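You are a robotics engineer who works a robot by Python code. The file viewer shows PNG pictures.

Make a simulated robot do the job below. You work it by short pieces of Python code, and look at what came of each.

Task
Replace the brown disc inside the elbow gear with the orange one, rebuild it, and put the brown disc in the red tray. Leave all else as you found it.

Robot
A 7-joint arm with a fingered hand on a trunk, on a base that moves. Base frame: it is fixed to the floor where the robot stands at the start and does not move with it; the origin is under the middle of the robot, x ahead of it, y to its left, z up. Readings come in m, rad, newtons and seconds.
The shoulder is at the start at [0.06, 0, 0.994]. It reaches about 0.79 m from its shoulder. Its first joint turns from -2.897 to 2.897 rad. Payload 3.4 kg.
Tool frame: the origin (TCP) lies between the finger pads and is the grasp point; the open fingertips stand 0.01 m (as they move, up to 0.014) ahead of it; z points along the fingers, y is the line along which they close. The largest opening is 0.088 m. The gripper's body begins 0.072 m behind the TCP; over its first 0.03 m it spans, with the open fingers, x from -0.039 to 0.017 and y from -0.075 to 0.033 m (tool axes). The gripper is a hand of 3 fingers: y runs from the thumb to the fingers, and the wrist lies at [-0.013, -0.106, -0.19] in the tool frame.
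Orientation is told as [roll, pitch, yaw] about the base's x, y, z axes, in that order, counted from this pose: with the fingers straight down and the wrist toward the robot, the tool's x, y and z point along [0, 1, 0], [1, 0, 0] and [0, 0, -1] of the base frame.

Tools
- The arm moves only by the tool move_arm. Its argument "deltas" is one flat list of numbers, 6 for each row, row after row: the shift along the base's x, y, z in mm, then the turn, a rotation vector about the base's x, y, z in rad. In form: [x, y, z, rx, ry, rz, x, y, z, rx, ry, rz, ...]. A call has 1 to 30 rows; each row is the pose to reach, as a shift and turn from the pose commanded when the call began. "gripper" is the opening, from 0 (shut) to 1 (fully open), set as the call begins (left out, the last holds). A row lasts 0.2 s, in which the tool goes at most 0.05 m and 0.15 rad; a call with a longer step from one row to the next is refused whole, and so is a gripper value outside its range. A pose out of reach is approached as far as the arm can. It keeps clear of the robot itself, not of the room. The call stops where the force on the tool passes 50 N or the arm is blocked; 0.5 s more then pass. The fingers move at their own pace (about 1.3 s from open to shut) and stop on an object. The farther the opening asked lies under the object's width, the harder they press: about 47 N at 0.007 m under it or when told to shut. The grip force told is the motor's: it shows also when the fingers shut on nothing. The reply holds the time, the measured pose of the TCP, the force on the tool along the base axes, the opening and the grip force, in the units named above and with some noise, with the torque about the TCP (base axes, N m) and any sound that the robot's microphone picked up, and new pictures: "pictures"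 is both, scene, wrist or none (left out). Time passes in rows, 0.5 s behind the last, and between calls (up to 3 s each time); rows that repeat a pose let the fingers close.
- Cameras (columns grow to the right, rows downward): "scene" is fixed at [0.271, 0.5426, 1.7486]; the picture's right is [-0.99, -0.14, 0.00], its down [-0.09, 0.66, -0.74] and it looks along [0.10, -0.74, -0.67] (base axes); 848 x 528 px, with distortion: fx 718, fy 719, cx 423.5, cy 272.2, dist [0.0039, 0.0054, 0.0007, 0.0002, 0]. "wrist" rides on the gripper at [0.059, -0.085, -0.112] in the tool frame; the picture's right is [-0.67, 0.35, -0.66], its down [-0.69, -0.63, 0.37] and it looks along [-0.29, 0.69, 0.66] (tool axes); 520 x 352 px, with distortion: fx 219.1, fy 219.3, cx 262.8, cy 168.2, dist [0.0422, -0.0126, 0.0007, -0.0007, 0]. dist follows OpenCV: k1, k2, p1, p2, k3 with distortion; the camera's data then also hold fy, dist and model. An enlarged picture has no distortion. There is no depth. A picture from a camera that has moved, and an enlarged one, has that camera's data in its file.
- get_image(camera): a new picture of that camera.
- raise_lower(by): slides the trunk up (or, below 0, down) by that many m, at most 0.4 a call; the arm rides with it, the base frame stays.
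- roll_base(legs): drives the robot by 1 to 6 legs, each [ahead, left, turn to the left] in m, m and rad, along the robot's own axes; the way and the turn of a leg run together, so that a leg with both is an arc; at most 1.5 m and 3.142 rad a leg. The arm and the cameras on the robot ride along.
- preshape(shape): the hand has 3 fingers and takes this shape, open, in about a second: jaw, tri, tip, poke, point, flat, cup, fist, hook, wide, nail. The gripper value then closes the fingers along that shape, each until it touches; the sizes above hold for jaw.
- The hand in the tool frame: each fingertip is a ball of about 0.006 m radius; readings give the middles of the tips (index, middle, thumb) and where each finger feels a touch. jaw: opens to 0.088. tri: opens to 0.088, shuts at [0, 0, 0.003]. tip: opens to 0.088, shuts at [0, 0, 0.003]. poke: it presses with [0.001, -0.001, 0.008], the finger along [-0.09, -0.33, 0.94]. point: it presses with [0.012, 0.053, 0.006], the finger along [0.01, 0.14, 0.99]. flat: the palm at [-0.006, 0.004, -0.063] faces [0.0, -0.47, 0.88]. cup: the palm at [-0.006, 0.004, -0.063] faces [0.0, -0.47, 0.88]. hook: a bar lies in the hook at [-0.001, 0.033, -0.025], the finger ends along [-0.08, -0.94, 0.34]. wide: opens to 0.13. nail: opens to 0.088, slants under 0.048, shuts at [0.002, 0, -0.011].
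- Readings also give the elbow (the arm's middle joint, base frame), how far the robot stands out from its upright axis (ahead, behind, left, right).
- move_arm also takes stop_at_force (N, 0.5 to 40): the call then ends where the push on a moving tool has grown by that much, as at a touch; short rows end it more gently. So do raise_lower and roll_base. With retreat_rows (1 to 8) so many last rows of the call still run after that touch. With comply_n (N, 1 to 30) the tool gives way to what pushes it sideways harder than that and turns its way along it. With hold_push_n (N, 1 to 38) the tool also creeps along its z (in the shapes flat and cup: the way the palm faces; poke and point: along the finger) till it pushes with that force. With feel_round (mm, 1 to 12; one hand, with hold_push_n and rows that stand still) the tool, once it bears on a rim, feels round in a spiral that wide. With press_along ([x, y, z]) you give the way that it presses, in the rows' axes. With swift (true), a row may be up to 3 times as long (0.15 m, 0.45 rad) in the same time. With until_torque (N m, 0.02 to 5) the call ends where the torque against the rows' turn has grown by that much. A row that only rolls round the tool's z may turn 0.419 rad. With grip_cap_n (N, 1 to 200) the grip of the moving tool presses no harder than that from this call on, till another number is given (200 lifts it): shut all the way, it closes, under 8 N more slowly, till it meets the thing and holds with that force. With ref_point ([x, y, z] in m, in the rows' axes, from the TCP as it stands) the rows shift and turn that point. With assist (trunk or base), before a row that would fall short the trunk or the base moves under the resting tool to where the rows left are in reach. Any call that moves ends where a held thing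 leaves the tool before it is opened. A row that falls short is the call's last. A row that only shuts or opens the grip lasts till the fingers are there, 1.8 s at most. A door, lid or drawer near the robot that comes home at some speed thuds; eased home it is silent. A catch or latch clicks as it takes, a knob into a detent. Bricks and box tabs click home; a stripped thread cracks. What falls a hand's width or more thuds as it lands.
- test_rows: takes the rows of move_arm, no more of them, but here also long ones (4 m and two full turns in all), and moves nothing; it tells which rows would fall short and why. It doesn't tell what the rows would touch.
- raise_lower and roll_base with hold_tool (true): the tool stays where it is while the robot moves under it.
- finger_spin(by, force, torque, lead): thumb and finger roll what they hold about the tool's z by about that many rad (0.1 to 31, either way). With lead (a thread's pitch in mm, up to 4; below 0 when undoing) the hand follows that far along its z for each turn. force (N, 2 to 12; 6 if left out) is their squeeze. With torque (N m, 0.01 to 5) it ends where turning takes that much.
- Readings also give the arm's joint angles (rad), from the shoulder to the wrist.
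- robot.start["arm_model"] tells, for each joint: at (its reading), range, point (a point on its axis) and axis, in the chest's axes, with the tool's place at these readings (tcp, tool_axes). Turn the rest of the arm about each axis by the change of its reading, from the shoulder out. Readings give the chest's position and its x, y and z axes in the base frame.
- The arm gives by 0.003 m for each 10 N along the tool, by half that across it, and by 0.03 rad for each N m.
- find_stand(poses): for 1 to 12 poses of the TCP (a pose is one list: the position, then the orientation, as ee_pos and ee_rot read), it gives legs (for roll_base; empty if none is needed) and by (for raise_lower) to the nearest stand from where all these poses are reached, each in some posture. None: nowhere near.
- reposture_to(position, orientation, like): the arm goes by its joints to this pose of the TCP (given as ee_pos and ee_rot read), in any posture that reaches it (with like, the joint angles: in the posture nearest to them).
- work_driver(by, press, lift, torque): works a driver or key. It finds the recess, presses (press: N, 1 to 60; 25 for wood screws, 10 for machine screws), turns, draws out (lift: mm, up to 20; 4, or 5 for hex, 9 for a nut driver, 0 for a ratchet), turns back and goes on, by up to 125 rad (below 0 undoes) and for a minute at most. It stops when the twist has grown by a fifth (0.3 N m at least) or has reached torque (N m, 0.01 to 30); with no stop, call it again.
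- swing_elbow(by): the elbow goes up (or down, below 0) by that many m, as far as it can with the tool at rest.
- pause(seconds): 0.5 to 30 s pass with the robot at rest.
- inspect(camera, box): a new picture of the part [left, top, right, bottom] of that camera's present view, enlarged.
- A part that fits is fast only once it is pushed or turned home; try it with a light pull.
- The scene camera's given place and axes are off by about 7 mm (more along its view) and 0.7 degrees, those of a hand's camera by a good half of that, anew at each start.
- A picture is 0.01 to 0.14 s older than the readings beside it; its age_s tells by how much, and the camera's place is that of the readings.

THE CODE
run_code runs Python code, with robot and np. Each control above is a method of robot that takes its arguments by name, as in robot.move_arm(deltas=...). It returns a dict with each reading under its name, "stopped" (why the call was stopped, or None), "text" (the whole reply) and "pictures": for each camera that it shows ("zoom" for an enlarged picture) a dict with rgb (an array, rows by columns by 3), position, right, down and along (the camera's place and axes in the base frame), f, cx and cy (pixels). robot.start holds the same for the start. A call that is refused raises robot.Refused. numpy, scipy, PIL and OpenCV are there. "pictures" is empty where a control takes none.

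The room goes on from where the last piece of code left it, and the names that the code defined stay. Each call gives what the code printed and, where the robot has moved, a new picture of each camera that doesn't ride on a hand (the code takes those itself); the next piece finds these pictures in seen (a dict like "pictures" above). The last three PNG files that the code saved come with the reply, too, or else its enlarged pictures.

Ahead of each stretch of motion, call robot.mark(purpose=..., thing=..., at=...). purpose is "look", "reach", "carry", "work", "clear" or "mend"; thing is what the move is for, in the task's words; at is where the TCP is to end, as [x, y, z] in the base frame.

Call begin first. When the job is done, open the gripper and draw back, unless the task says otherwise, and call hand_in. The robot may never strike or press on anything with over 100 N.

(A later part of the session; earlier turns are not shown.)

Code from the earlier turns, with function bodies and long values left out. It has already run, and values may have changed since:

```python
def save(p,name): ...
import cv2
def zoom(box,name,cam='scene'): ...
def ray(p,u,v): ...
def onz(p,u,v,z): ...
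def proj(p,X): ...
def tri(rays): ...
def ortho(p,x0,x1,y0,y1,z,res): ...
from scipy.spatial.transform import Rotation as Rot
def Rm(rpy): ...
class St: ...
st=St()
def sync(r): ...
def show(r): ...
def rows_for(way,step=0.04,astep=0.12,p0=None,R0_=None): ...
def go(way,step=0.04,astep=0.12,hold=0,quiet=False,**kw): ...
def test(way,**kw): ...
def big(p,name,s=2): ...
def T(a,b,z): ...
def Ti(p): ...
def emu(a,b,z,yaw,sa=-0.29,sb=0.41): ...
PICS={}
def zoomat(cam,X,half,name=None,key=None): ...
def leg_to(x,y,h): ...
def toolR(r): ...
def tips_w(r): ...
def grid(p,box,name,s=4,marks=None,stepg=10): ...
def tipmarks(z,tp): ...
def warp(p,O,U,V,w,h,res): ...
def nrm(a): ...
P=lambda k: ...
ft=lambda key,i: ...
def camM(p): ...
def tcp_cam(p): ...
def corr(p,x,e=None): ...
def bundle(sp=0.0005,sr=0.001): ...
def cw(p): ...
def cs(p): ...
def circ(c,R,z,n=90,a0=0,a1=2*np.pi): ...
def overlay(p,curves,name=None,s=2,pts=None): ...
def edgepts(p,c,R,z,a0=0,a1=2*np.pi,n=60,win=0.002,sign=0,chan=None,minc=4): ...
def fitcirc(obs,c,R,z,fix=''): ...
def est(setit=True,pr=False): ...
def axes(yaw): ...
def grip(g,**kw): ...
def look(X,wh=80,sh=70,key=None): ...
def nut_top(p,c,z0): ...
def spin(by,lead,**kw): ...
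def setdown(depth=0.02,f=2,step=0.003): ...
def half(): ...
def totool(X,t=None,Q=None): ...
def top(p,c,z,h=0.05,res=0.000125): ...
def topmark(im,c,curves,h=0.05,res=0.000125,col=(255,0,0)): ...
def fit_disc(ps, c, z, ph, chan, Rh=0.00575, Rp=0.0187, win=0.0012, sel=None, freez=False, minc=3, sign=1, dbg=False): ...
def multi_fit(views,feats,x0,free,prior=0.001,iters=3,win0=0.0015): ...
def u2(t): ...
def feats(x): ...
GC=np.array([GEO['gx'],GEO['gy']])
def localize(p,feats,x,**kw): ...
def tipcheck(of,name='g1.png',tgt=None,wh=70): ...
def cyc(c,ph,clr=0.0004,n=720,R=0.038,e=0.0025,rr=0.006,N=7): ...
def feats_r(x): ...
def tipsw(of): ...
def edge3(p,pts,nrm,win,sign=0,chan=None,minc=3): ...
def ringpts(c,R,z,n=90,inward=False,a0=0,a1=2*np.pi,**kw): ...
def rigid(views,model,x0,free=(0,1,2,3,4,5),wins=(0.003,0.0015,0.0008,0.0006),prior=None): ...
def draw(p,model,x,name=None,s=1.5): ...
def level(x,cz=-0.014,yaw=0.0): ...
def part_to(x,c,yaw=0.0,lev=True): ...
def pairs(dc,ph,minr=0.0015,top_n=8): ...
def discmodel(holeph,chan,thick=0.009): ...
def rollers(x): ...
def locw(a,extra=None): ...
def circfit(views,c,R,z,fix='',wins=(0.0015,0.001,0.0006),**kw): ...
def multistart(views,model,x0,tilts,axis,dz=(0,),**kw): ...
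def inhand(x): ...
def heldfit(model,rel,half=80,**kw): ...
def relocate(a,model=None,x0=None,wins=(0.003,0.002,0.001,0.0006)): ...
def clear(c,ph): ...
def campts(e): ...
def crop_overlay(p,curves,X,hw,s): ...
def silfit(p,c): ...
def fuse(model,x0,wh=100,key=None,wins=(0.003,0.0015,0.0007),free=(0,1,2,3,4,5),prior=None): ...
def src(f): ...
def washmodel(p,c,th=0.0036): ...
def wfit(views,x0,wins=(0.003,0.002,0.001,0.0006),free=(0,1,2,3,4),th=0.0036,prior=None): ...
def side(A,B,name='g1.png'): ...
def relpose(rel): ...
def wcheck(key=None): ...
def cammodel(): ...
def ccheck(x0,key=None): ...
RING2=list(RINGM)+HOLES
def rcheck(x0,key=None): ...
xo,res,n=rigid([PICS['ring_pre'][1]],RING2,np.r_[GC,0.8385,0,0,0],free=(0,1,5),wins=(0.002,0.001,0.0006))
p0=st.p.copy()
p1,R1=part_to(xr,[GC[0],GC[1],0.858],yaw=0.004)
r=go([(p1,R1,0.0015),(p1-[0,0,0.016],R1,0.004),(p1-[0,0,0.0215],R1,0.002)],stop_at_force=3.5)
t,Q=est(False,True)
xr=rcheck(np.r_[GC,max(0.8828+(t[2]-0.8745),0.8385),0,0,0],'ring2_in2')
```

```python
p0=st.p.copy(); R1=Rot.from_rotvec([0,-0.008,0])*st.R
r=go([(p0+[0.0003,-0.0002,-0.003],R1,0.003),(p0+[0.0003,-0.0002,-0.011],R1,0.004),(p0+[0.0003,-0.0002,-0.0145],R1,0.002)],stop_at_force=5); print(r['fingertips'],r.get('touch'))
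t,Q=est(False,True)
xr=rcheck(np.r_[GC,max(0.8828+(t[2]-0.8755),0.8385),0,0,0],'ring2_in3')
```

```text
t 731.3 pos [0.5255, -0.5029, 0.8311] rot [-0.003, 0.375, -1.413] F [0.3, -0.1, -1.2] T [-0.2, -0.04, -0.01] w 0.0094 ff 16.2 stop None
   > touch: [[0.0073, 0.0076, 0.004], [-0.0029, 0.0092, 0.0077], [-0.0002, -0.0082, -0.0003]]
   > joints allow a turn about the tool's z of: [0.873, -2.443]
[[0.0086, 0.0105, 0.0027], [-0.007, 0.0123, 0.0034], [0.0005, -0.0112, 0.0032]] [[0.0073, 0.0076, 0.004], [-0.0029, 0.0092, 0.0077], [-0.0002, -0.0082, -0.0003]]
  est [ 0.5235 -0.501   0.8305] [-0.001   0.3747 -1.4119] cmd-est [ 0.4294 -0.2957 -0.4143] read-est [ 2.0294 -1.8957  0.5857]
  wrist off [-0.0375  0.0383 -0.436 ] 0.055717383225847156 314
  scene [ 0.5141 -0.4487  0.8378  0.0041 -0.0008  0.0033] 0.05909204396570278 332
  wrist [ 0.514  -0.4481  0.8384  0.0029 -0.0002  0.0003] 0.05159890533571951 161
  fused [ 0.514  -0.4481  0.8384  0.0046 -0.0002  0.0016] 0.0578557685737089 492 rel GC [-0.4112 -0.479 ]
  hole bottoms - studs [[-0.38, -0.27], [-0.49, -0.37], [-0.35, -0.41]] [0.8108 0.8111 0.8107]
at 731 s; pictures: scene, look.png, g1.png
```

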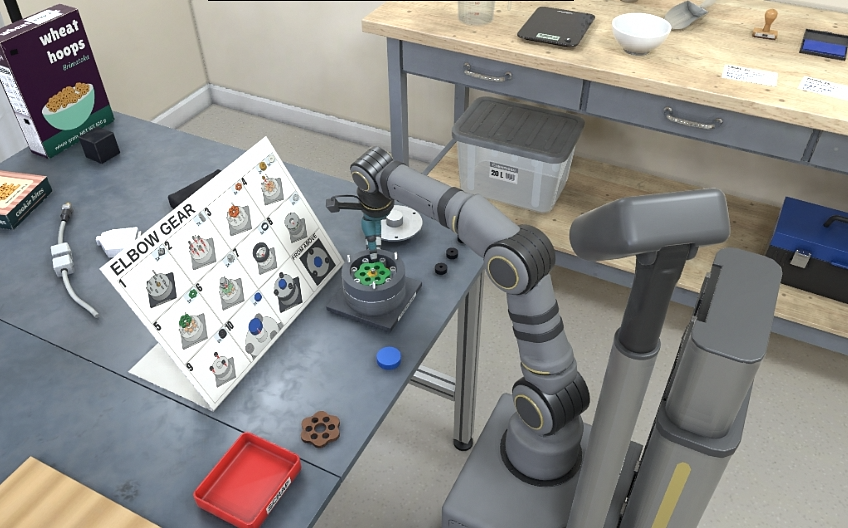

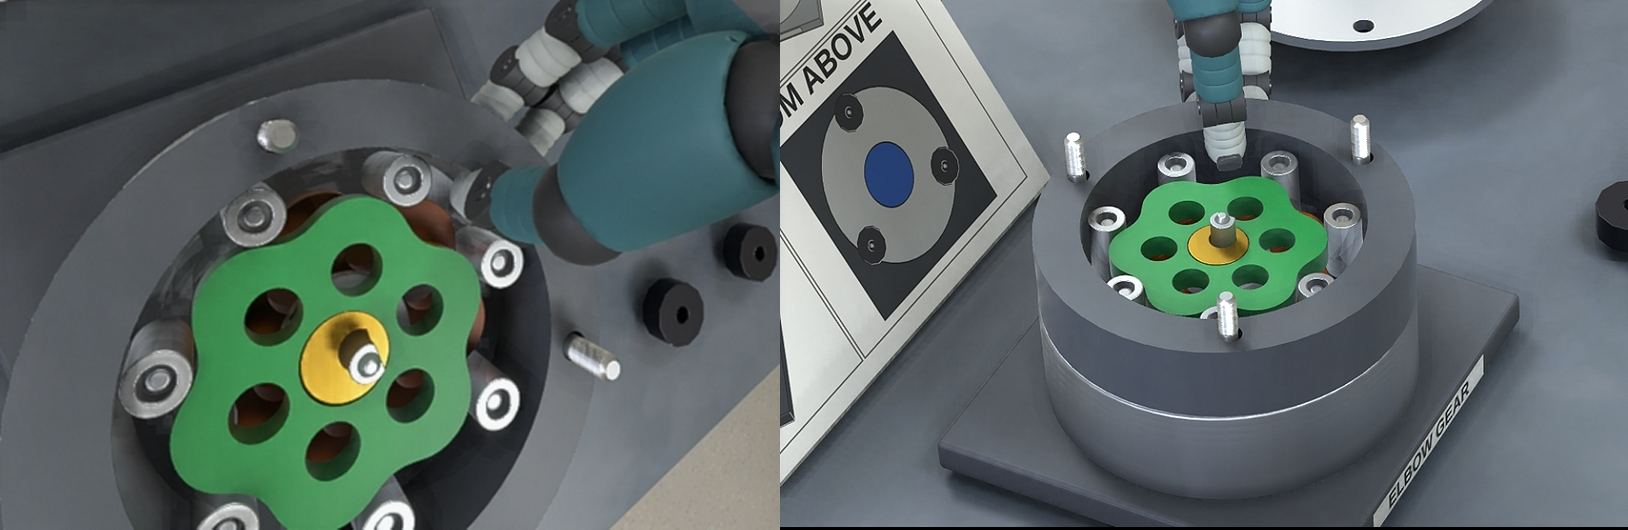

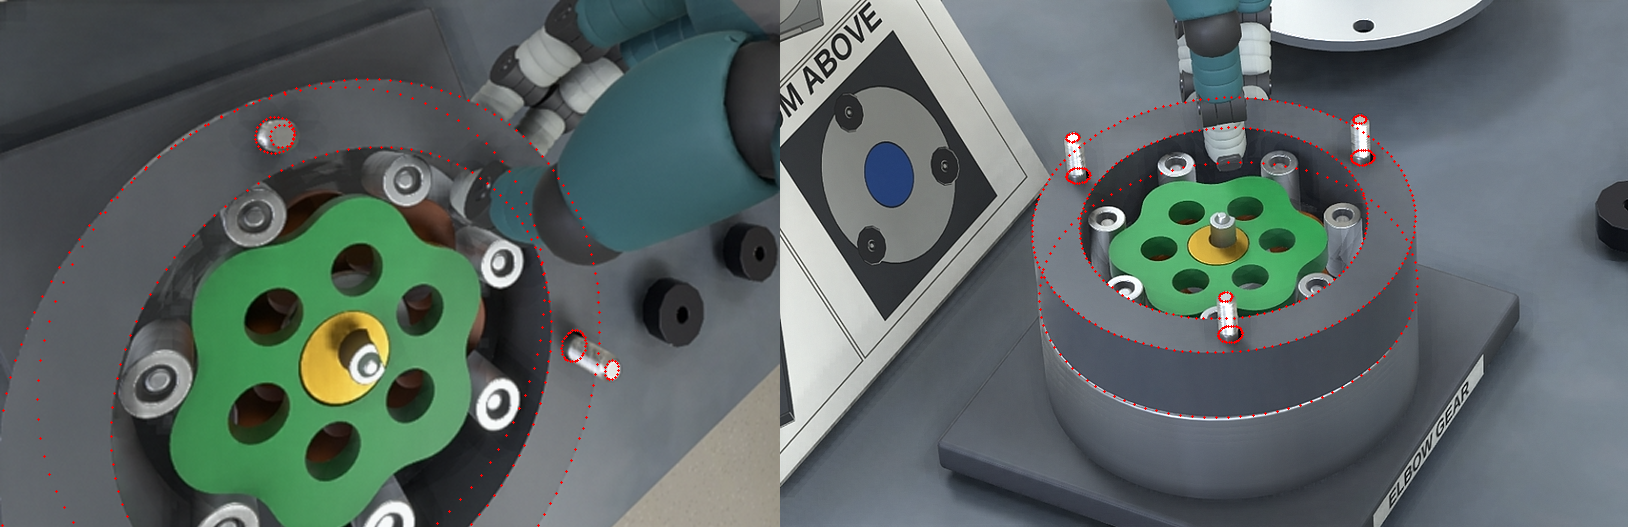

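```python
zh=PICS['R_hub']; zh=zh[0] if isinstance(zh,tuple) else zh
print(zh['position'], cs(robot.get_image(camera='scene')['pictures']['scene'])['position'])
for k in ('hub_pre','hub_grip','hub_up','hub_over','hub_down','hub_free'):
    q=PICS[k][-1]; print(k,len(PICS[k]),q['ee_pos'],q['ee_rot'],q['grip_width'],q['finger_force'],q['fingertips'],q.get('touch'),q['force'],q['torque'])
big(zh,'g2.png',1.5)
side(PICS['hub_grip'][1]['rgb'],PICS['hub_up'][1]['rgb'])
side(cv2.resize(PICS['hub_up'][0]['rgb'],None,fx=1.5,fy=1.5),PICS['hub_over'][1]['rgb'],'g3.png')
```

```text
[0.2728 0.5385 1.7454] [0.2728 0.5385 1.7454]
hub_pre 3 [0.5143, -0.4485, 0.8561] [0.001, 0.003, -0.823] 0.0506 0.1 [[0.0065, 0.0307, 0.0021], [-0.0077, 0.0323, 0.0033], [0.0004, -0.0311, 0.0024]] None [0.0, 0.4, -0.6] [-0.01, 0.0, 0.0]
hub_grip 3 [0.5159, -0.4471, 0.8562] [0.002, -0.001, -0.82] 0.0237 17.8 [[0.0066, 0.0159, 0.0037], [-0.0069, 0.0191, 0.003], [0.0013, -0.0166, 0.001]] [[0.008, 0.0148, 0.003], [-0.0039, 0.0179, 0.0093], [0.0011, -0.0171, 0.0021]] [0.8, 0.0, 1.1] [-0.07, -0.06, 0.03]
hub_up 3 [0.5152, -0.4474, 0.8827] [0.002, -0.001, -0.82] 0.0227 18.0 [[0.0066, 0.0159, 0.0037], [-0.008, 0.0193, 0.0042], [0.0013, -0.0166, 0.001]] [[0.006, 0.0165, 0.0039], [-0.0039, 0.0184, 0.0088], [0.0009, -0.0153, 0.0019]] [-0.4, 1.0, -3.1] [0.02, 0.03, 0.0]
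hub_over 3 [0.5126, -0.656, 0.8164] [0.002, -0.001, -0.82] 0.0217 18.4 [[0.0066, 0.0159, 0.0037], [-0.0083, 0.0189, 0.0033], [0.0013, -0.0166, 0.001]] [[0.0064, 0.015, 0.0041], [-0.0054, 0.0174, 0.0087], [0.0007, -0.0164, 0.0019]] [-0.1, 0.4, -2.9] [-0.02, -0.04, -0.02]
hub_down 3 [0.5117, -0.6564, 0.8042] [0.002, -0.001, -0.82] 0.0223 18.8 [[0.0068, 0.0148, 0.0032], [-0.0083, 0.0189, 0.0033], [0.0001, -0.0175, 0.002]] [[0.0061, 0.0152, 0.0035], [-0.005, 0.0181, 0.0074], [-0.0004, -0.0176, 0.0017]] [0.8, 0.2, -2.5] [0.0, 0.0, 0.04]
hub_free 3 [0.511, -0.6554, 0.8054] [0.002, -0.001, -0.82] 0.0489 0.1 [[0.0067, 0.0312, 0.003], [-0.008, 0.0305, 0.0035], [-0.0004, -0.0318, 0.0027]] None [-0.3, -0.3, 0.0] [0.0, 0.02, 0.01]
at 731 s; pictures: g2.png, g1.png, g3.png
```

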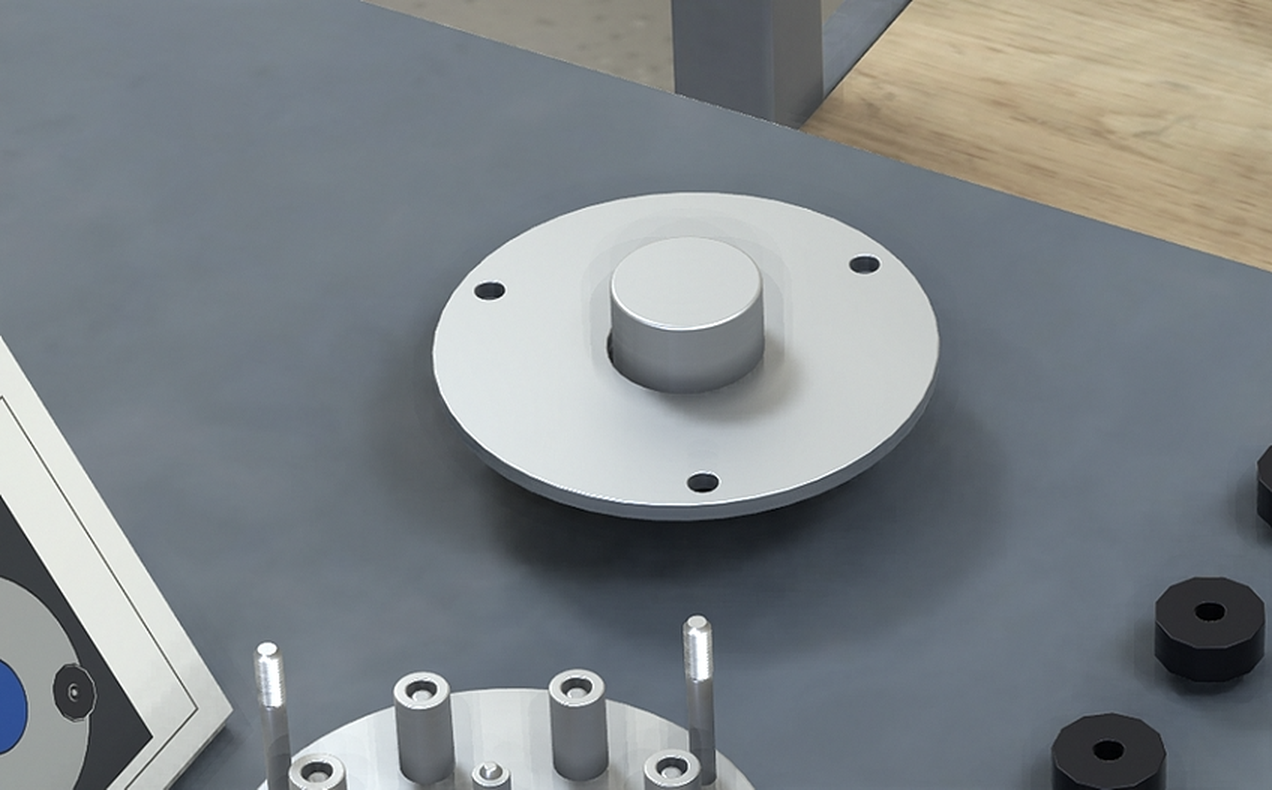

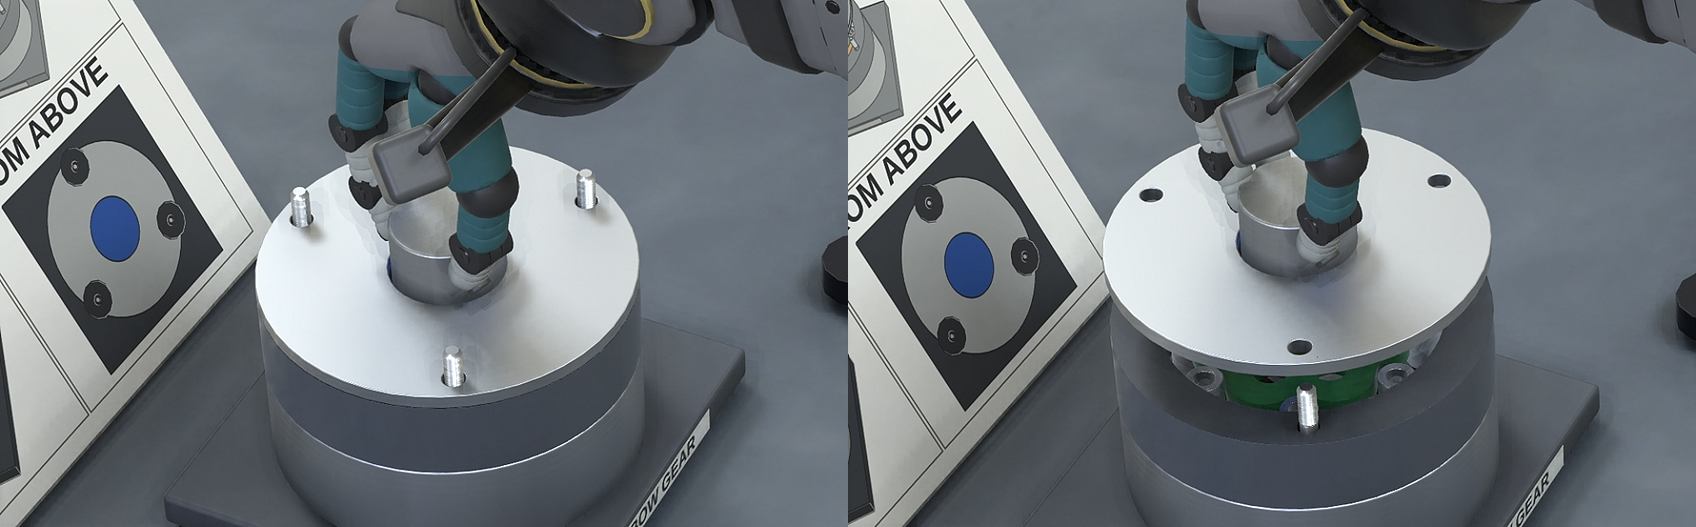

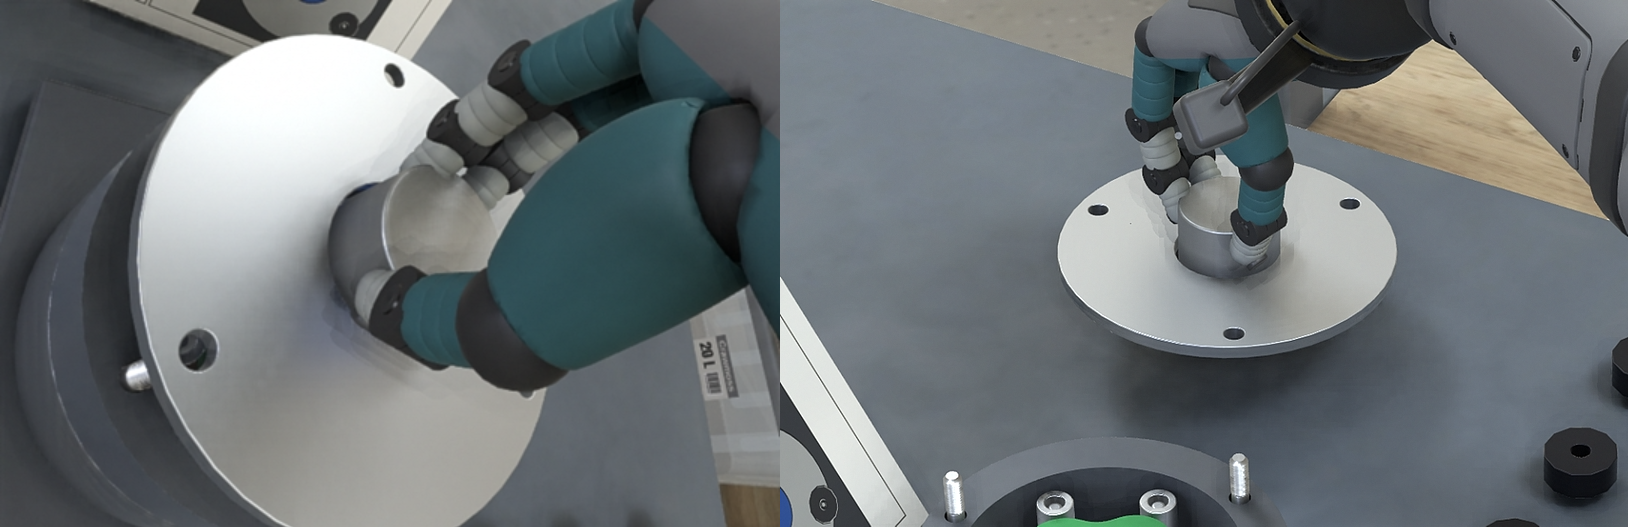

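```python
COVER=[ringpts([0,0],0.0598,0,150,sign=-1,minc=4,facing=-1),ringpts([0,0],0.0598,-0.0045,120,sign=-1,minc=2,facing=1),ringpts([0,0],0.0598,0,120,sign=-1,minc=4,facing=1)]+[ringpts(0.052*u2(-0.2967+k*2*np.pi/3),0.0036,0,30,sign=1,minc=8) for k in range(3)]
HUB=[ringpts([0,0],0.0174,0,90,sign=-1,minc=3,facing=1),ringpts([0,0],0.0176,0,90,sign=0,minc=1.5,facing=-1)]
XCV,res,n=rigid([zh],COVER,[0.513,-0.655,0.793,0,0,0],free=(0,1,5),wins=(0.005,0.003,0.001,0.0006)); print('table cover',XCV,res,n)
XH,res,n=rigid([zh],HUB,[XCV[0],XCV[1],0.8102,0,0,0],free=(0,1),wins=(0.003,0.001,0.0006)); print('table hub',XH,res,n,(XH-XCV)[:2]*1000)
A=draw(zh,COVER,XCV,None,1); A=draw(dict(zh,rgb=A),HUB,XH,'g1.png',1.5)
for k,z0 in (('hub_pre',0.843),('hub_grip',0.843),('hub_up',0.869)):
    b=PICS[k][1]; xq,res,n=rigid([b],COVER,np.r_[GC,z0,0,0,0],free=(0,1,5) if z0<0.85 else (0,1,2,3,4,5),wins=(0.003,0.001,0.0006),prior=[0.003]*3+[1]*3); print(k,xq,res,n,(xq[:2]-GC)*1000)
zs=PICS['s_cover']; zs=zs[0] if isinstance(zs,tuple) else zs
if np.linalg.norm(zs['position']-zh['position'])>1e-4: zs=cs(zs)
xq,res,n=rigid([zs],COVER,np.r_[GC,0.843,0,0,0],free=(0,1,5),wins=(0.003,0.001,0.0006)); print('s_cover',xq,res,n,(xq[:2]-GC)*1000)
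xq2,res,n=rigid([zs],HUB,np.r_[GC,0.8602,0,0,0],free=(0,1),wins=(0.003,0.001,0.0006)); print('hub',xq2,res,n,(xq2[:2]-GC)*1000)
A=draw(zs,COVER,xq,None,1); A=draw(dict(zs,rgb=A),HUB,xq2,'g2.png',1.5)
```

```text
table cover [ 0.5099 -0.6532  0.793   0.      0.      0.0174] 0.13598907305995 244
table hub [ 0.5094 -0.6542  0.8102  0.      0.      0.    ] 0.10850849816218533 75 [-0.4676 -1.0238]
hub_pre [ 0.5145 -0.4477  0.843   0.      0.      0.0009] 0.133614199807508 189 [ 0.0744 -0.116 ]
hub_grip [ 0.5145 -0.4477  0.843   0.      0.      0.0021] 0.14018969481288668 193 [ 0.0585 -0.0902]
hub_up [ 0.515  -0.4501  0.8663  0.0428  0.0044 -0.0158] 0.04305457557396419 230 [ 0.6113 -2.5126]
s_cover [ 0.5145 -0.4477  0.843   0.      0.      0.0009] 0.12481246030171533 213 [ 0.0877 -0.104 ]
hub [ 0.5141 -0.4474  0.8602  0.      0.      0.    ] 0.12066381932579473 76 [-0.3028  0.2065]
at 731 s; pictures: g1.png, g2.png
```

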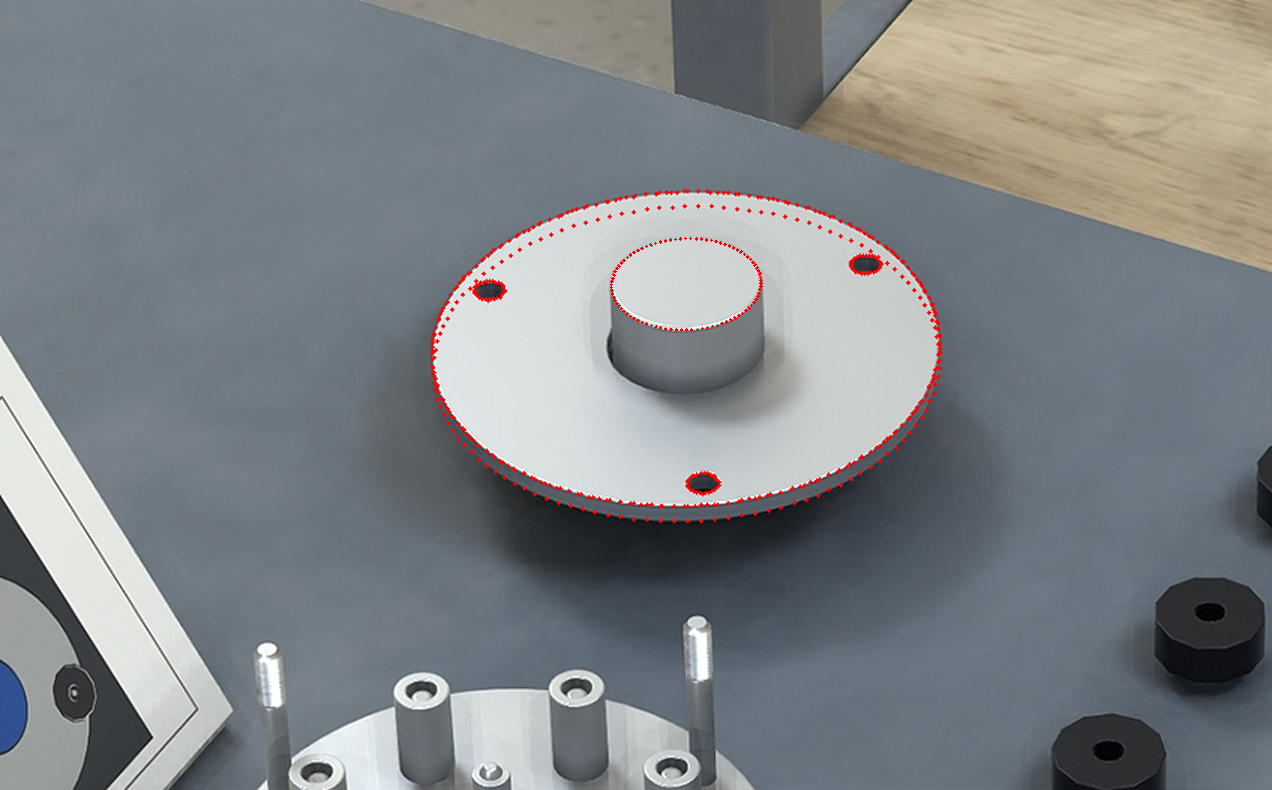

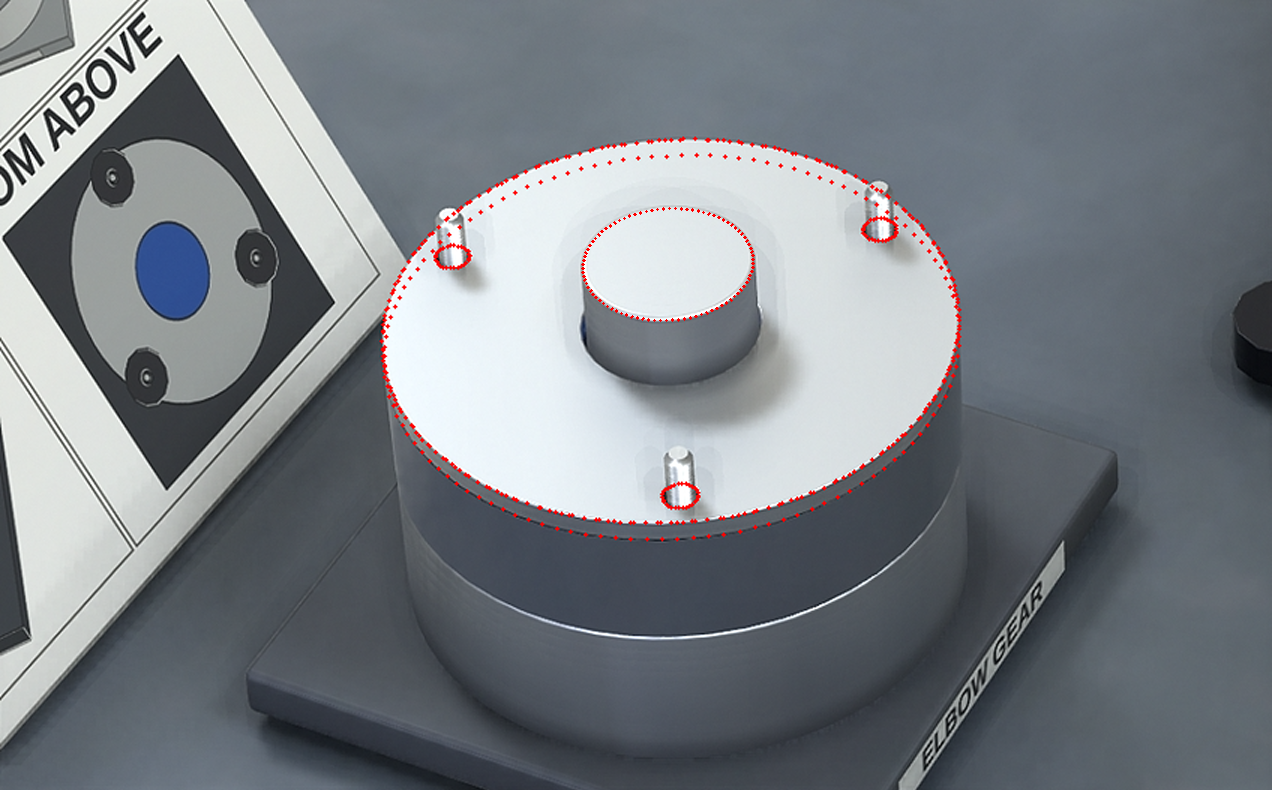

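```python
robot.mark(purpose='clear',thing='ring',at=[0.524,-0.503,0.862])
p0=st.p.copy()
r=go([(p0+[0,0,0.0005],None)],gripper=0.26,hold=1); print(r['fingertips'],r.get('touch'))
r=go([(p0+[0,0,0.012],None,0.012),(p0+[0,-0.002,0.032],None,0.02)],quiet=True)
robot.mark(purpose='reach',thing='hub with cover',at=[XH[0],XH[1],0.806])
r=go([([0.520,-0.55,0.868],[0,0.22,-1.2],0.03),([0.511,-0.635,0.852],[0,0.02,-0.85],0.03),([XH[0],XH[1],0.828],[0,0,-0.82],0.018)],gripper=0.58,grip_cap_n=18)
print(r['fingertips']); t,Q=est(False,True)
a,b=look([*XH[:2],0.80],150,70,key='hub2_pre')
xa,res,n=rigid([a],COVER,XCV,free=(0,1,2),wins=(0.005,0.003,0.001,0.0006)); of=(XCV-xa)[:3]; print(of*1000,res,n)
aq=dict(a); aq['position']=a['position']+of
xh,res,n=rigid([aq,zh],HUB,XH,free=(0,1,2),wins=(0.003,0.001,0.0006)); print(xh,res,n)
tp=tipsw(of); d=tp[:,:2]-xh[:2]; print(tp,np.linalg.norm(d,axis=1),(t+of-xh[:3])*1000)
A=draw(aq,COVER,XCV,None,1); draw(dict(aq,rgb=A),HUB,xh,'g1.png',2)
```

```text
t 732.7 pos [0.5228, -0.5024, 0.8296] rot [-0.003, 0.375, -1.413] F [1.4, -0.4, -0.1] T [0.02, -0.02, 0.02] w 0.023 ff 0.1 stop None
   > joints allow a turn about the tool's z of: [0.873, -2.443]
[[0.0086, 0.0167, 0.003], [-0.0068, 0.0174, 0.0037], [-0.0004, -0.0186, 0.002]] None
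t 736.1 pos [0.5089, -0.6545, 0.8279] rot [0.006, -0.003, -0.818] F [0.0, -0.5, -0.7] T [-0.01, 0.05, -0.01] w 0.0489 ff 0.0 stop None
   > joints allow a turn about the tool's z of: [1.396, -1.047]
[[0.0067, 0.0314, 0.0034], [-0.0072, 0.0312, 0.0037], [-0.0002, -0.0319, 0.0024]]
  est [ 0.508  -0.6535  0.8284] [ 0.0047 -0.0044 -0.8203] cmd-est [ 1.3509 -0.6685 -0.4012] read-est [ 0.8601 -0.9932 -0.5012]
[0.0032 3.5342 1.1526] 0.0641481339377914 164
[ 0.5091 -0.6522  0.8117  0.      0.      0.    ] 0.10743073568006759 128
[[ 0.5344 -0.6684  0.8263]
 [ 0.5241 -0.6777  0.826 ]
 [ 0.4862 -0.6268  0.827 ]] [0.03   0.0295 0.0343] [-1.0462  2.2714 17.8611]
at 736 s; pictures: scene, look.png, g1.png
```

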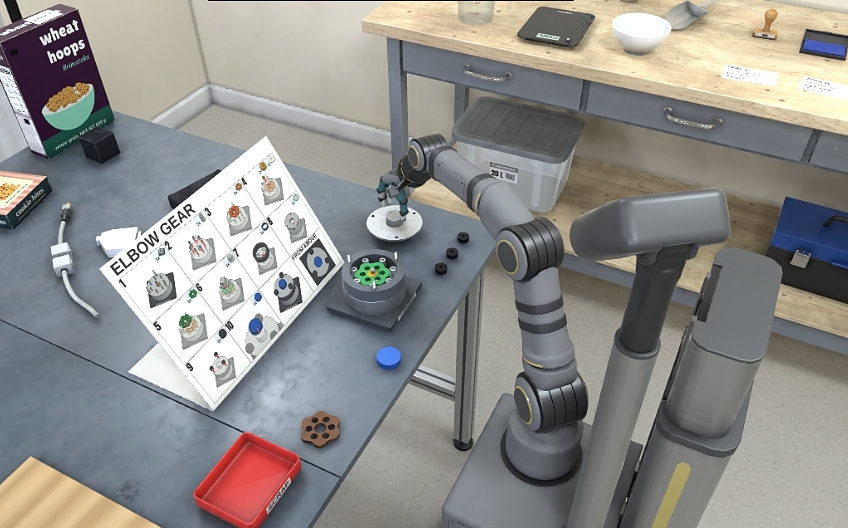

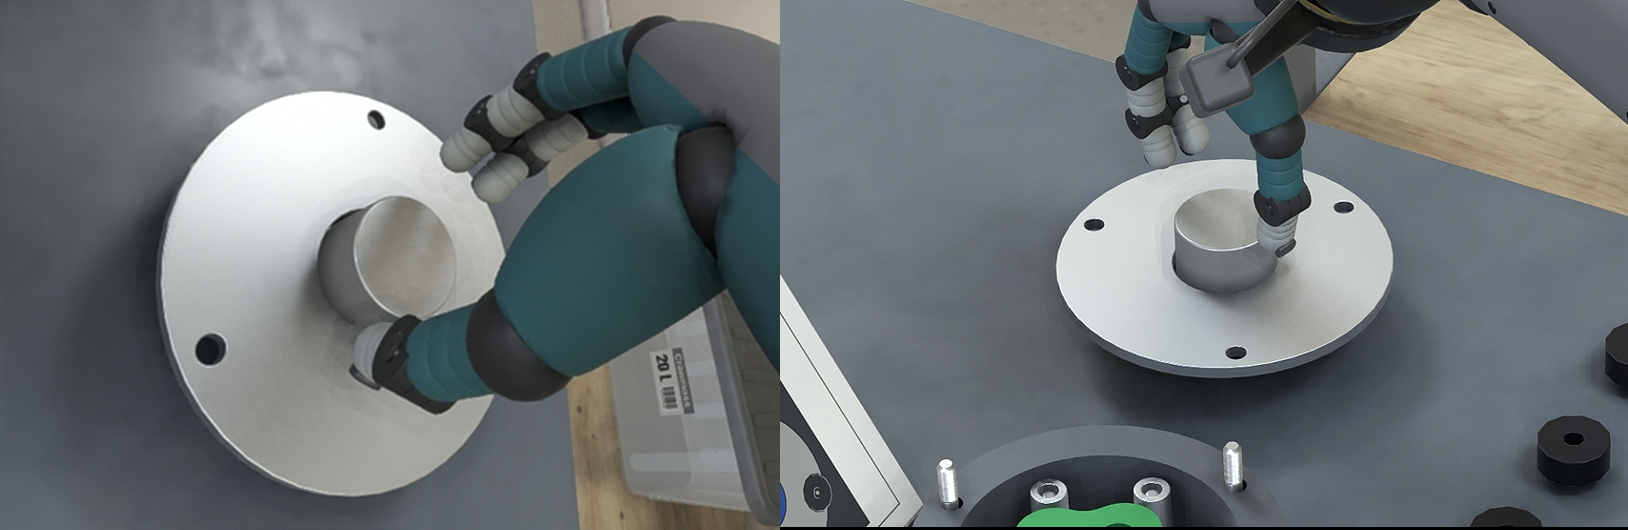

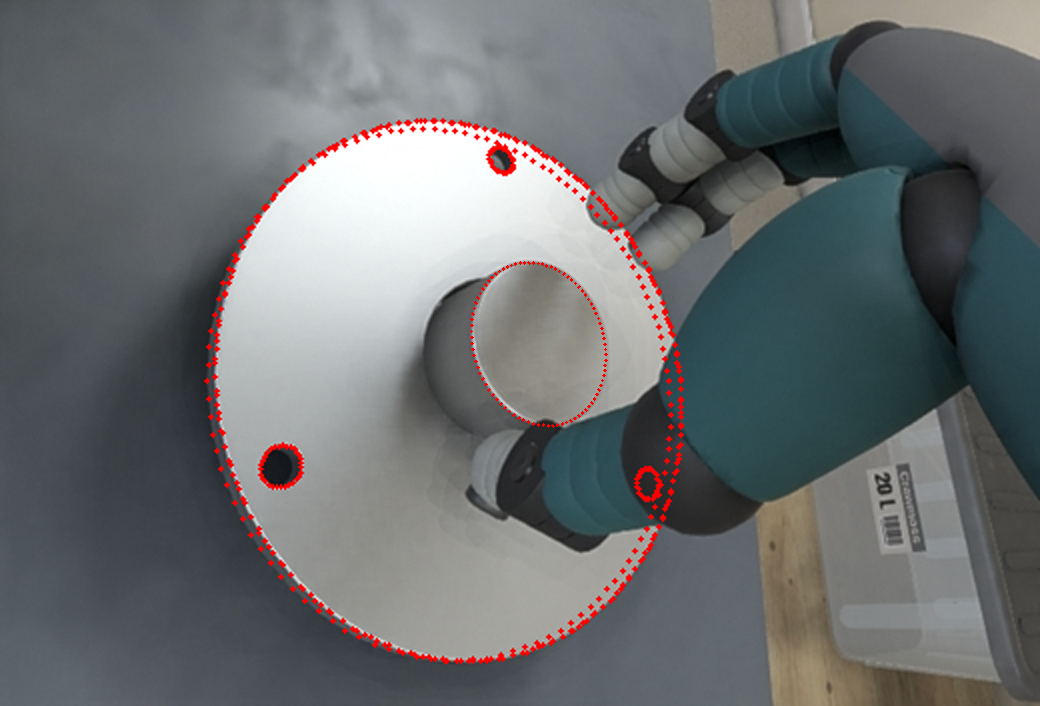

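```python
p0=st.p.copy(); sh=np.array([0.0008,-0.002,0])
r=go([(p0+sh+[0,0,-0.010],[-0.003,0.003,-0.82],0.012),(p0+sh+[0,0,-0.0222],None,0.009)]); print(r.get('touch'))
t,Q=est(False,True); print((t+of-xh[:3])*1000)
r=go([(st.p,None)],gripper=0.0,grip_cap_n=18,hold=1); print(r['fingertips'],r.get('touch'))
robot.mark(purpose='carry',thing='hub with cover',at=[GC[0],GC[1],0.856])
p0=st.p.copy()
r=go([(p0+[0,0,0.008],None,0.008),(p0+[0,0.002,0.04],None,0.016)]); print(r['fingertips'],r.get('touch'))
t,Q=est(False,True)
a,b=look([*XH[:2],0.84],150,70,key='hub2_up')
x0=XCV+[0,0.0,0.0385,0,0,0]
xs,res,n=rigid([a],COVER,x0-np.r_[0,0.002,0,0,0,0],wins=(0.005,0.003,0.001,0.0006)); print(xs,res,n)
xb_,res,n=rigid([b],COVER,x0,wins=(0.005,0.003,0.001,0.0006),prior=[0.003]*3+[1]*3); print(xb_,res,n)
relC=inhand(xs); print(relC[0])
side(draw(a,COVER,xs,None,1.5),draw(b,COVER,xb_,None,1))
```

```text
t 737.3 pos [0.5111, -0.657, 0.8044] rot [0.003, -0.005, -0.821] F [1.0, 0.6, -0.5] T [-0.02, -0.01, 0.02] w 0.0489 ff 0.1 stop None
   > joints allow a turn about the tool's z of: [1.571, -1.222]
None
  est [ 0.5102 -0.6554  0.8056] [ 0.005  -0.0059 -0.8191] cmd-est [-0.0208 -0.7901  0.1889] read-est [ 0.8884 -1.6147 -1.2111]
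[ 1.1256  0.3929 -4.929 ]
t 739.0 pos [0.5113, -0.657, 0.8042] rot [0.003, -0.006, -0.821] F [0.6, 0.1, 0.0] T [-0.05, -0.05, 0.02] w 0.0288 ff 17.3 stop None
   > mean force: [0.12, 0.07, 0.09]
   > touch: [[0.0058, 0.0162, 0.0028], [-0.0071, 0.0192, 0.0031], [0.0003, -0.0173, 0.0025]]
   > joints allow a turn about the tool's z of: [1.571, -1.222]
[[0.0079, 0.0187, 0.0028], [-0.008, 0.021, 0.0022], [0.0009, -0.02, 0.0017]] [[0.0058, 0.0162, 0.0028], [-0.0071, 0.0192, 0.0031], [0.0003, -0.0173, 0.0025]]
t 740.4 pos [0.51, -0.6545, 0.8455] rot [0.003, -0.005, -0.821] F [-0.2, 0.2, -2.7] T [0.02, 0.01, 0.06] w 0.028 ff 18.3 stop None
   > touch: [[0.0068, 0.0155, 0.0029], [-0.0081, 0.017, 0.003], [-0.0004, -0.0173, 0.0026]]
   > joints allow a turn about the tool's z of: [1.396, -1.047]
[[0.0079, 0.0187, 0.0028], [-0.008, 0.021, 0.0022], [0.0009, -0.02, 0.0017]] [[0.0068, 0.0155, 0.0029], [-0.0081, 0.017, 0.003], [-0.0004, -0.0173, 0.0026]]
  est [ 0.5099 -0.6549  0.8466] [ 0.0023 -0.0051 -0.8207] cmd-est [ 0.3319  0.773  -0.7976] read-est [ 0.1411  0.4484 -1.0976]
[ 0.5099 -0.6573  0.8314  0.0377 -0.0106 -0.0003] 0.05756471607790831 115
[ 0.5111 -0.6572  0.8276  0.0209 -0.0153 -0.0136] 0.053278205760398656 195
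[-0.0016  0.0016  0.0152]
at 740 s; pictures: scene, look.png, g1.png
```

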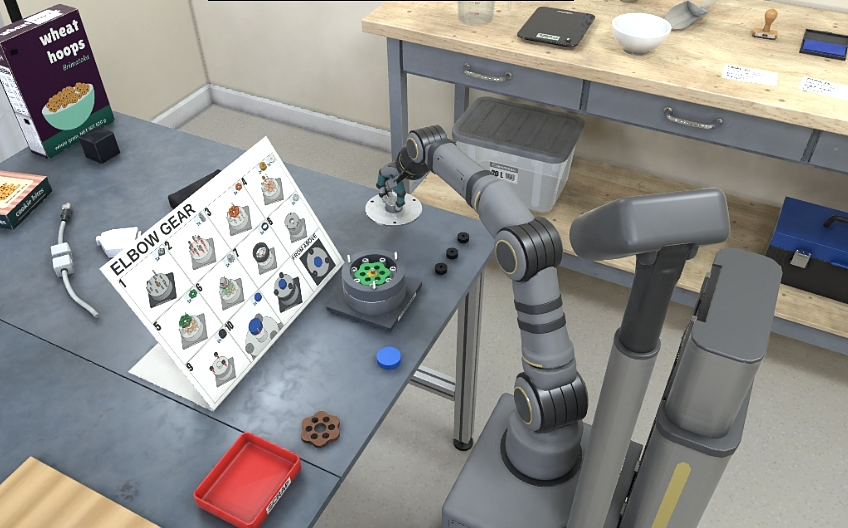

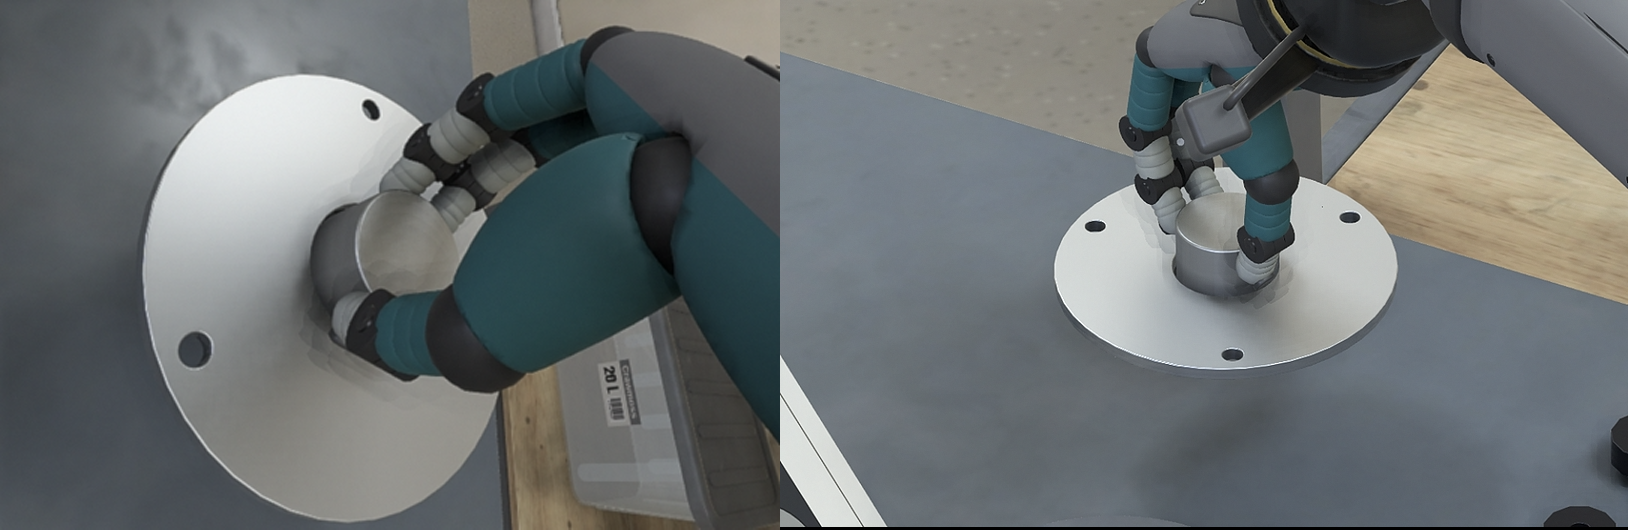

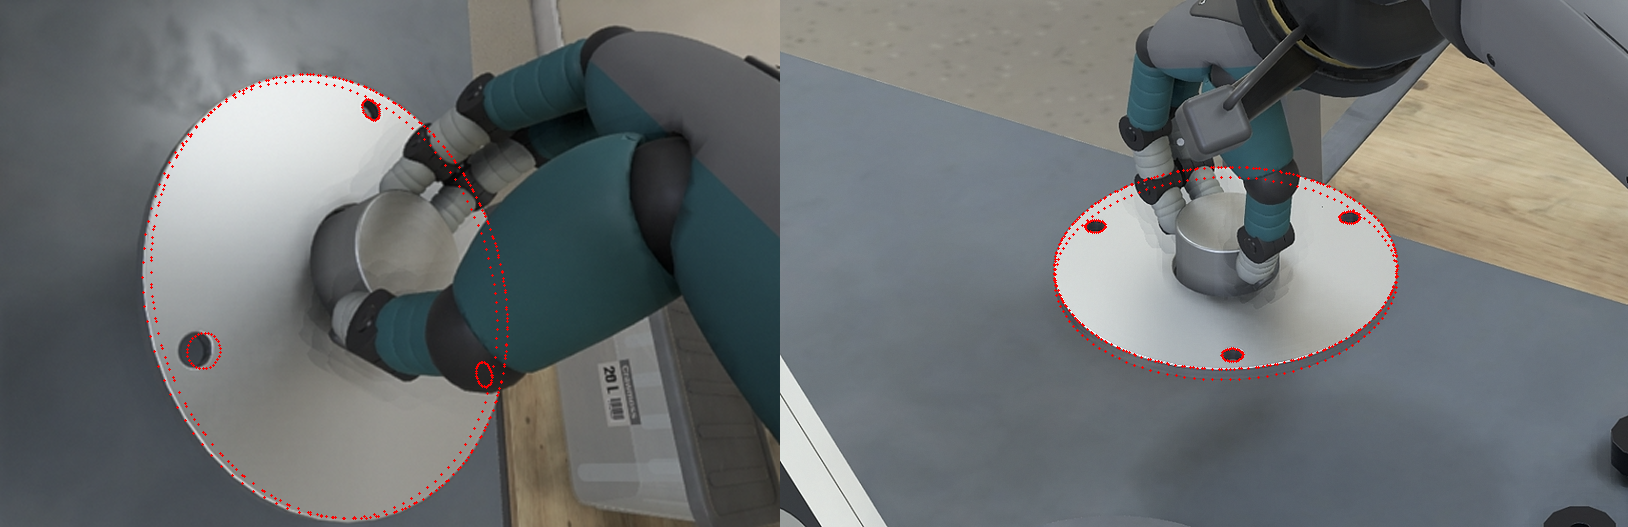

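```python
def covermodel(R=0.0597,th=0.004,rh=0.0036):
    return [ringpts([0,0],R,0,150,sign=-1,minc=4,facing=-1),ringpts([0,0],R,0,120,sign=-1,minc=4,facing=1)]+[ringpts(0.052*u2(-0.2967+k*2*np.pi/3),rh,0,30,sign=1,minc=8) for k in range(3)]
for R_ in (0.0594,0.0596,0.0598,0.060):
    M=covermodel(R_); print(R_,rigid([zs],M,np.r_[GC,0.843,0,0,0],free=(0,1,3,4,5),wins=(0.002,0.001,0.0006)))
COVER=covermodel(0.0596)
xb_,res,n=rigid([b],COVER,x0,wins=(0.005,0.003,0.001,0.0006),prior=[0.003]*3+[1]*3); print(xb_,res,n)
o=multistart([a],COVER,xb_+[-0.001,0.001,0.002,0,0,0],(-0.02,0,0.02),(1,0),dz=(-0.002,0,0.002),wins=(0.003,0.002,0.001,0.0006)); print(o); xs=o[0]
relC=inhand(xs); print(relC[0])
xh2,res,n=rigid([a],HUB,xs+[0,0,0.0187,0,0,0],free=(0,1),wins=(0.003,0.001,0.0006)); print(xh2,res,n,(xh2-xs)[:3]*1000)
A=draw(a,COVER,xs,None,1)
side(draw(dict(a,rgb=A),HUB,xh2,None,1.5),draw(b,COVER,xb_,None,1))
```

```text
0.0594 (array([ 0.5145, -0.4476,  0.843 , -0.0063, -0.0036,  0.0019]), 0.06977314017769798, 162)
0.0596 (array([ 0.5145, -0.4476,  0.843 , -0.0027, -0.0024,  0.0014]), 0.04571097533018209, 163)
0.0598 (array([ 0.5145, -0.4476,  0.843 ,  0.0009, -0.0013,  0.0009]), 0.07948592143808275, 164)
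0.06 (array([ 0.5145, -0.4476,  0.843 ,  0.0042, -0.0001, -0.0001]), 0.10088989004308768, 163)
[ 0.5106 -0.6546  0.8296  0.0196 -0.0156 -0.0136] 0.057205041917807176 179
(array([ 0.5097, -0.6558,  0.8319,  0.0177, -0.0122, -0.0161]), 0.0557630938203546, 143)
[-0.0008  0.0004  0.0147]
[ 0.509  -0.6553  0.8506  0.0177 -0.0122 -0.0161] 0.12643091996590583 47 [-0.6934  0.4808 18.7   ]
at 740 s; pictures: g1.png
```

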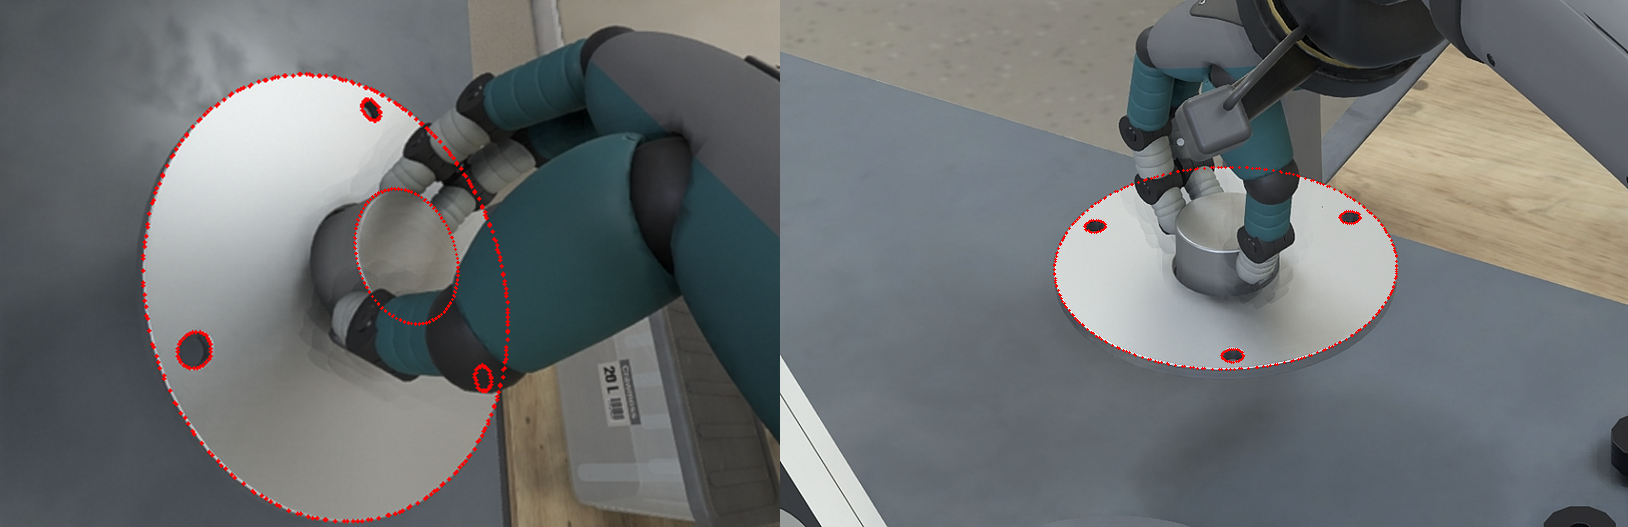

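```python
xc=xs.copy(); xc[3:6]=(xs[3:6]+xb_[3:6])/2; xc[:3]=(xs[:3]+xb_[:3])/2
CT=GC+[0.0005,-0.0006]
pt,Rt=part_to(xc,[CT[0],CT[1],0.865],yaw=0.004-xc[5]); print(pt,Rt.as_euler('xyz'))
way=[([0.5105,-0.635,0.885],Rt,0.022),([0.512,-0.58,0.916],Rt,0.028),([pt[0],pt[1]-0.02,0.917],Rt,0.03),([pt[0],pt[1],0.906],Rt,0.014),(pt,Rt,0.011)]
r=go(way); print(r['fingertips'],r.get('touch'))
XRING=xr.copy()
RINGO=[ringpts([0,0],0.0598,0,150,minc=1.5,facing=1),ringpts([0,0],0.0598,-0.0275,150,minc=2,facing=1)]
def hcheck(key=None):
    x0=relpose(relC)
    a,b=look([GC[0],GC[1],0.845],150,60,key=key)
    xs,res,n=multistart([a],COVER,x0,(-0.015,0,0.015),(1,0),dz=(-0.001,0.001),wins=(0.003,0.002,0.001,0.0006)); print('  wrist',xs,res,n,(xs[:2]-GC)*1000)
    xb,res,n=multistart([b],COVER,xs,(0,),(1,0),dz=(-0.002,0,0.002),wins=(0.004,0.002,0.001,0.0006),prior=[0.003]*3+[0.1]*3); print('  scene',xb,res,n,(xb[:2]-GC)*1000)
    st_=np.array([GC+0.052*u2(-0.2967+k*2*np.pi/3) for k in range(3)]); sh=[circ(s,0.002,0.8545,16) for s in st_]+[circ(s,0.003,0.845,20) for s in st_]
    def cv(x):
        R=(Rot.from_rotvec([x[3],x[4],0])*Rot.from_rotvec([0,0,x[5]])).as_matrix(); return [m[0]@R.T+x[:3] for m in COVER]
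    side(overlay(a,cv(xs)+sh+[m[0]+XRING[:3] for m in RINGO],None,1.5),overlay(b,cv(xb)+sh,None,1))
    return xs,xb,a,b
xs,xb_,a,b=hcheck('hub2_over')
```

```text
[ 0.5151 -0.4469  0.8801] [-0.0259 -0.0011 -0.8012]
t 743.7 pos [0.5161, -0.4474, 0.8785] rot [-0.02, -0.008, -0.796] F [0.4, 0.6, -2.5] T [-0.02, 0.02, -0.01] w 0.0281 ff 18.7 stop None
   > touch: [[0.0042, 0.0162, 0.0039], [-0.0056, 0.017, 0.003], [0.0002, -0.0163, 0.002]]
   > joints allow a turn about the tool's z of: [1.571, -2.094]
[[0.0062, 0.0183, 0.0032], [-0.0063, 0.021, 0.0028], [0.0015, -0.0216, 0.0017]] [[0.0042, 0.0162, 0.0039], [-0.0056, 0.017, 0.003], [0.0002, -0.0163, 0.002]]
  wrist [ 0.5156 -0.4478  0.8649 -0.0031 -0.0026 -0.0089] 0.06275687000308755 149 [ 1.1606 -0.2012]
  scene [ 0.5145 -0.4479  0.8641 -0.0027 -0.0066 -0.0069] 0.056711091145245085 183 [ 0.1078 -0.2758]
at 744 s; pictures: scene, look.png, g1.png
```

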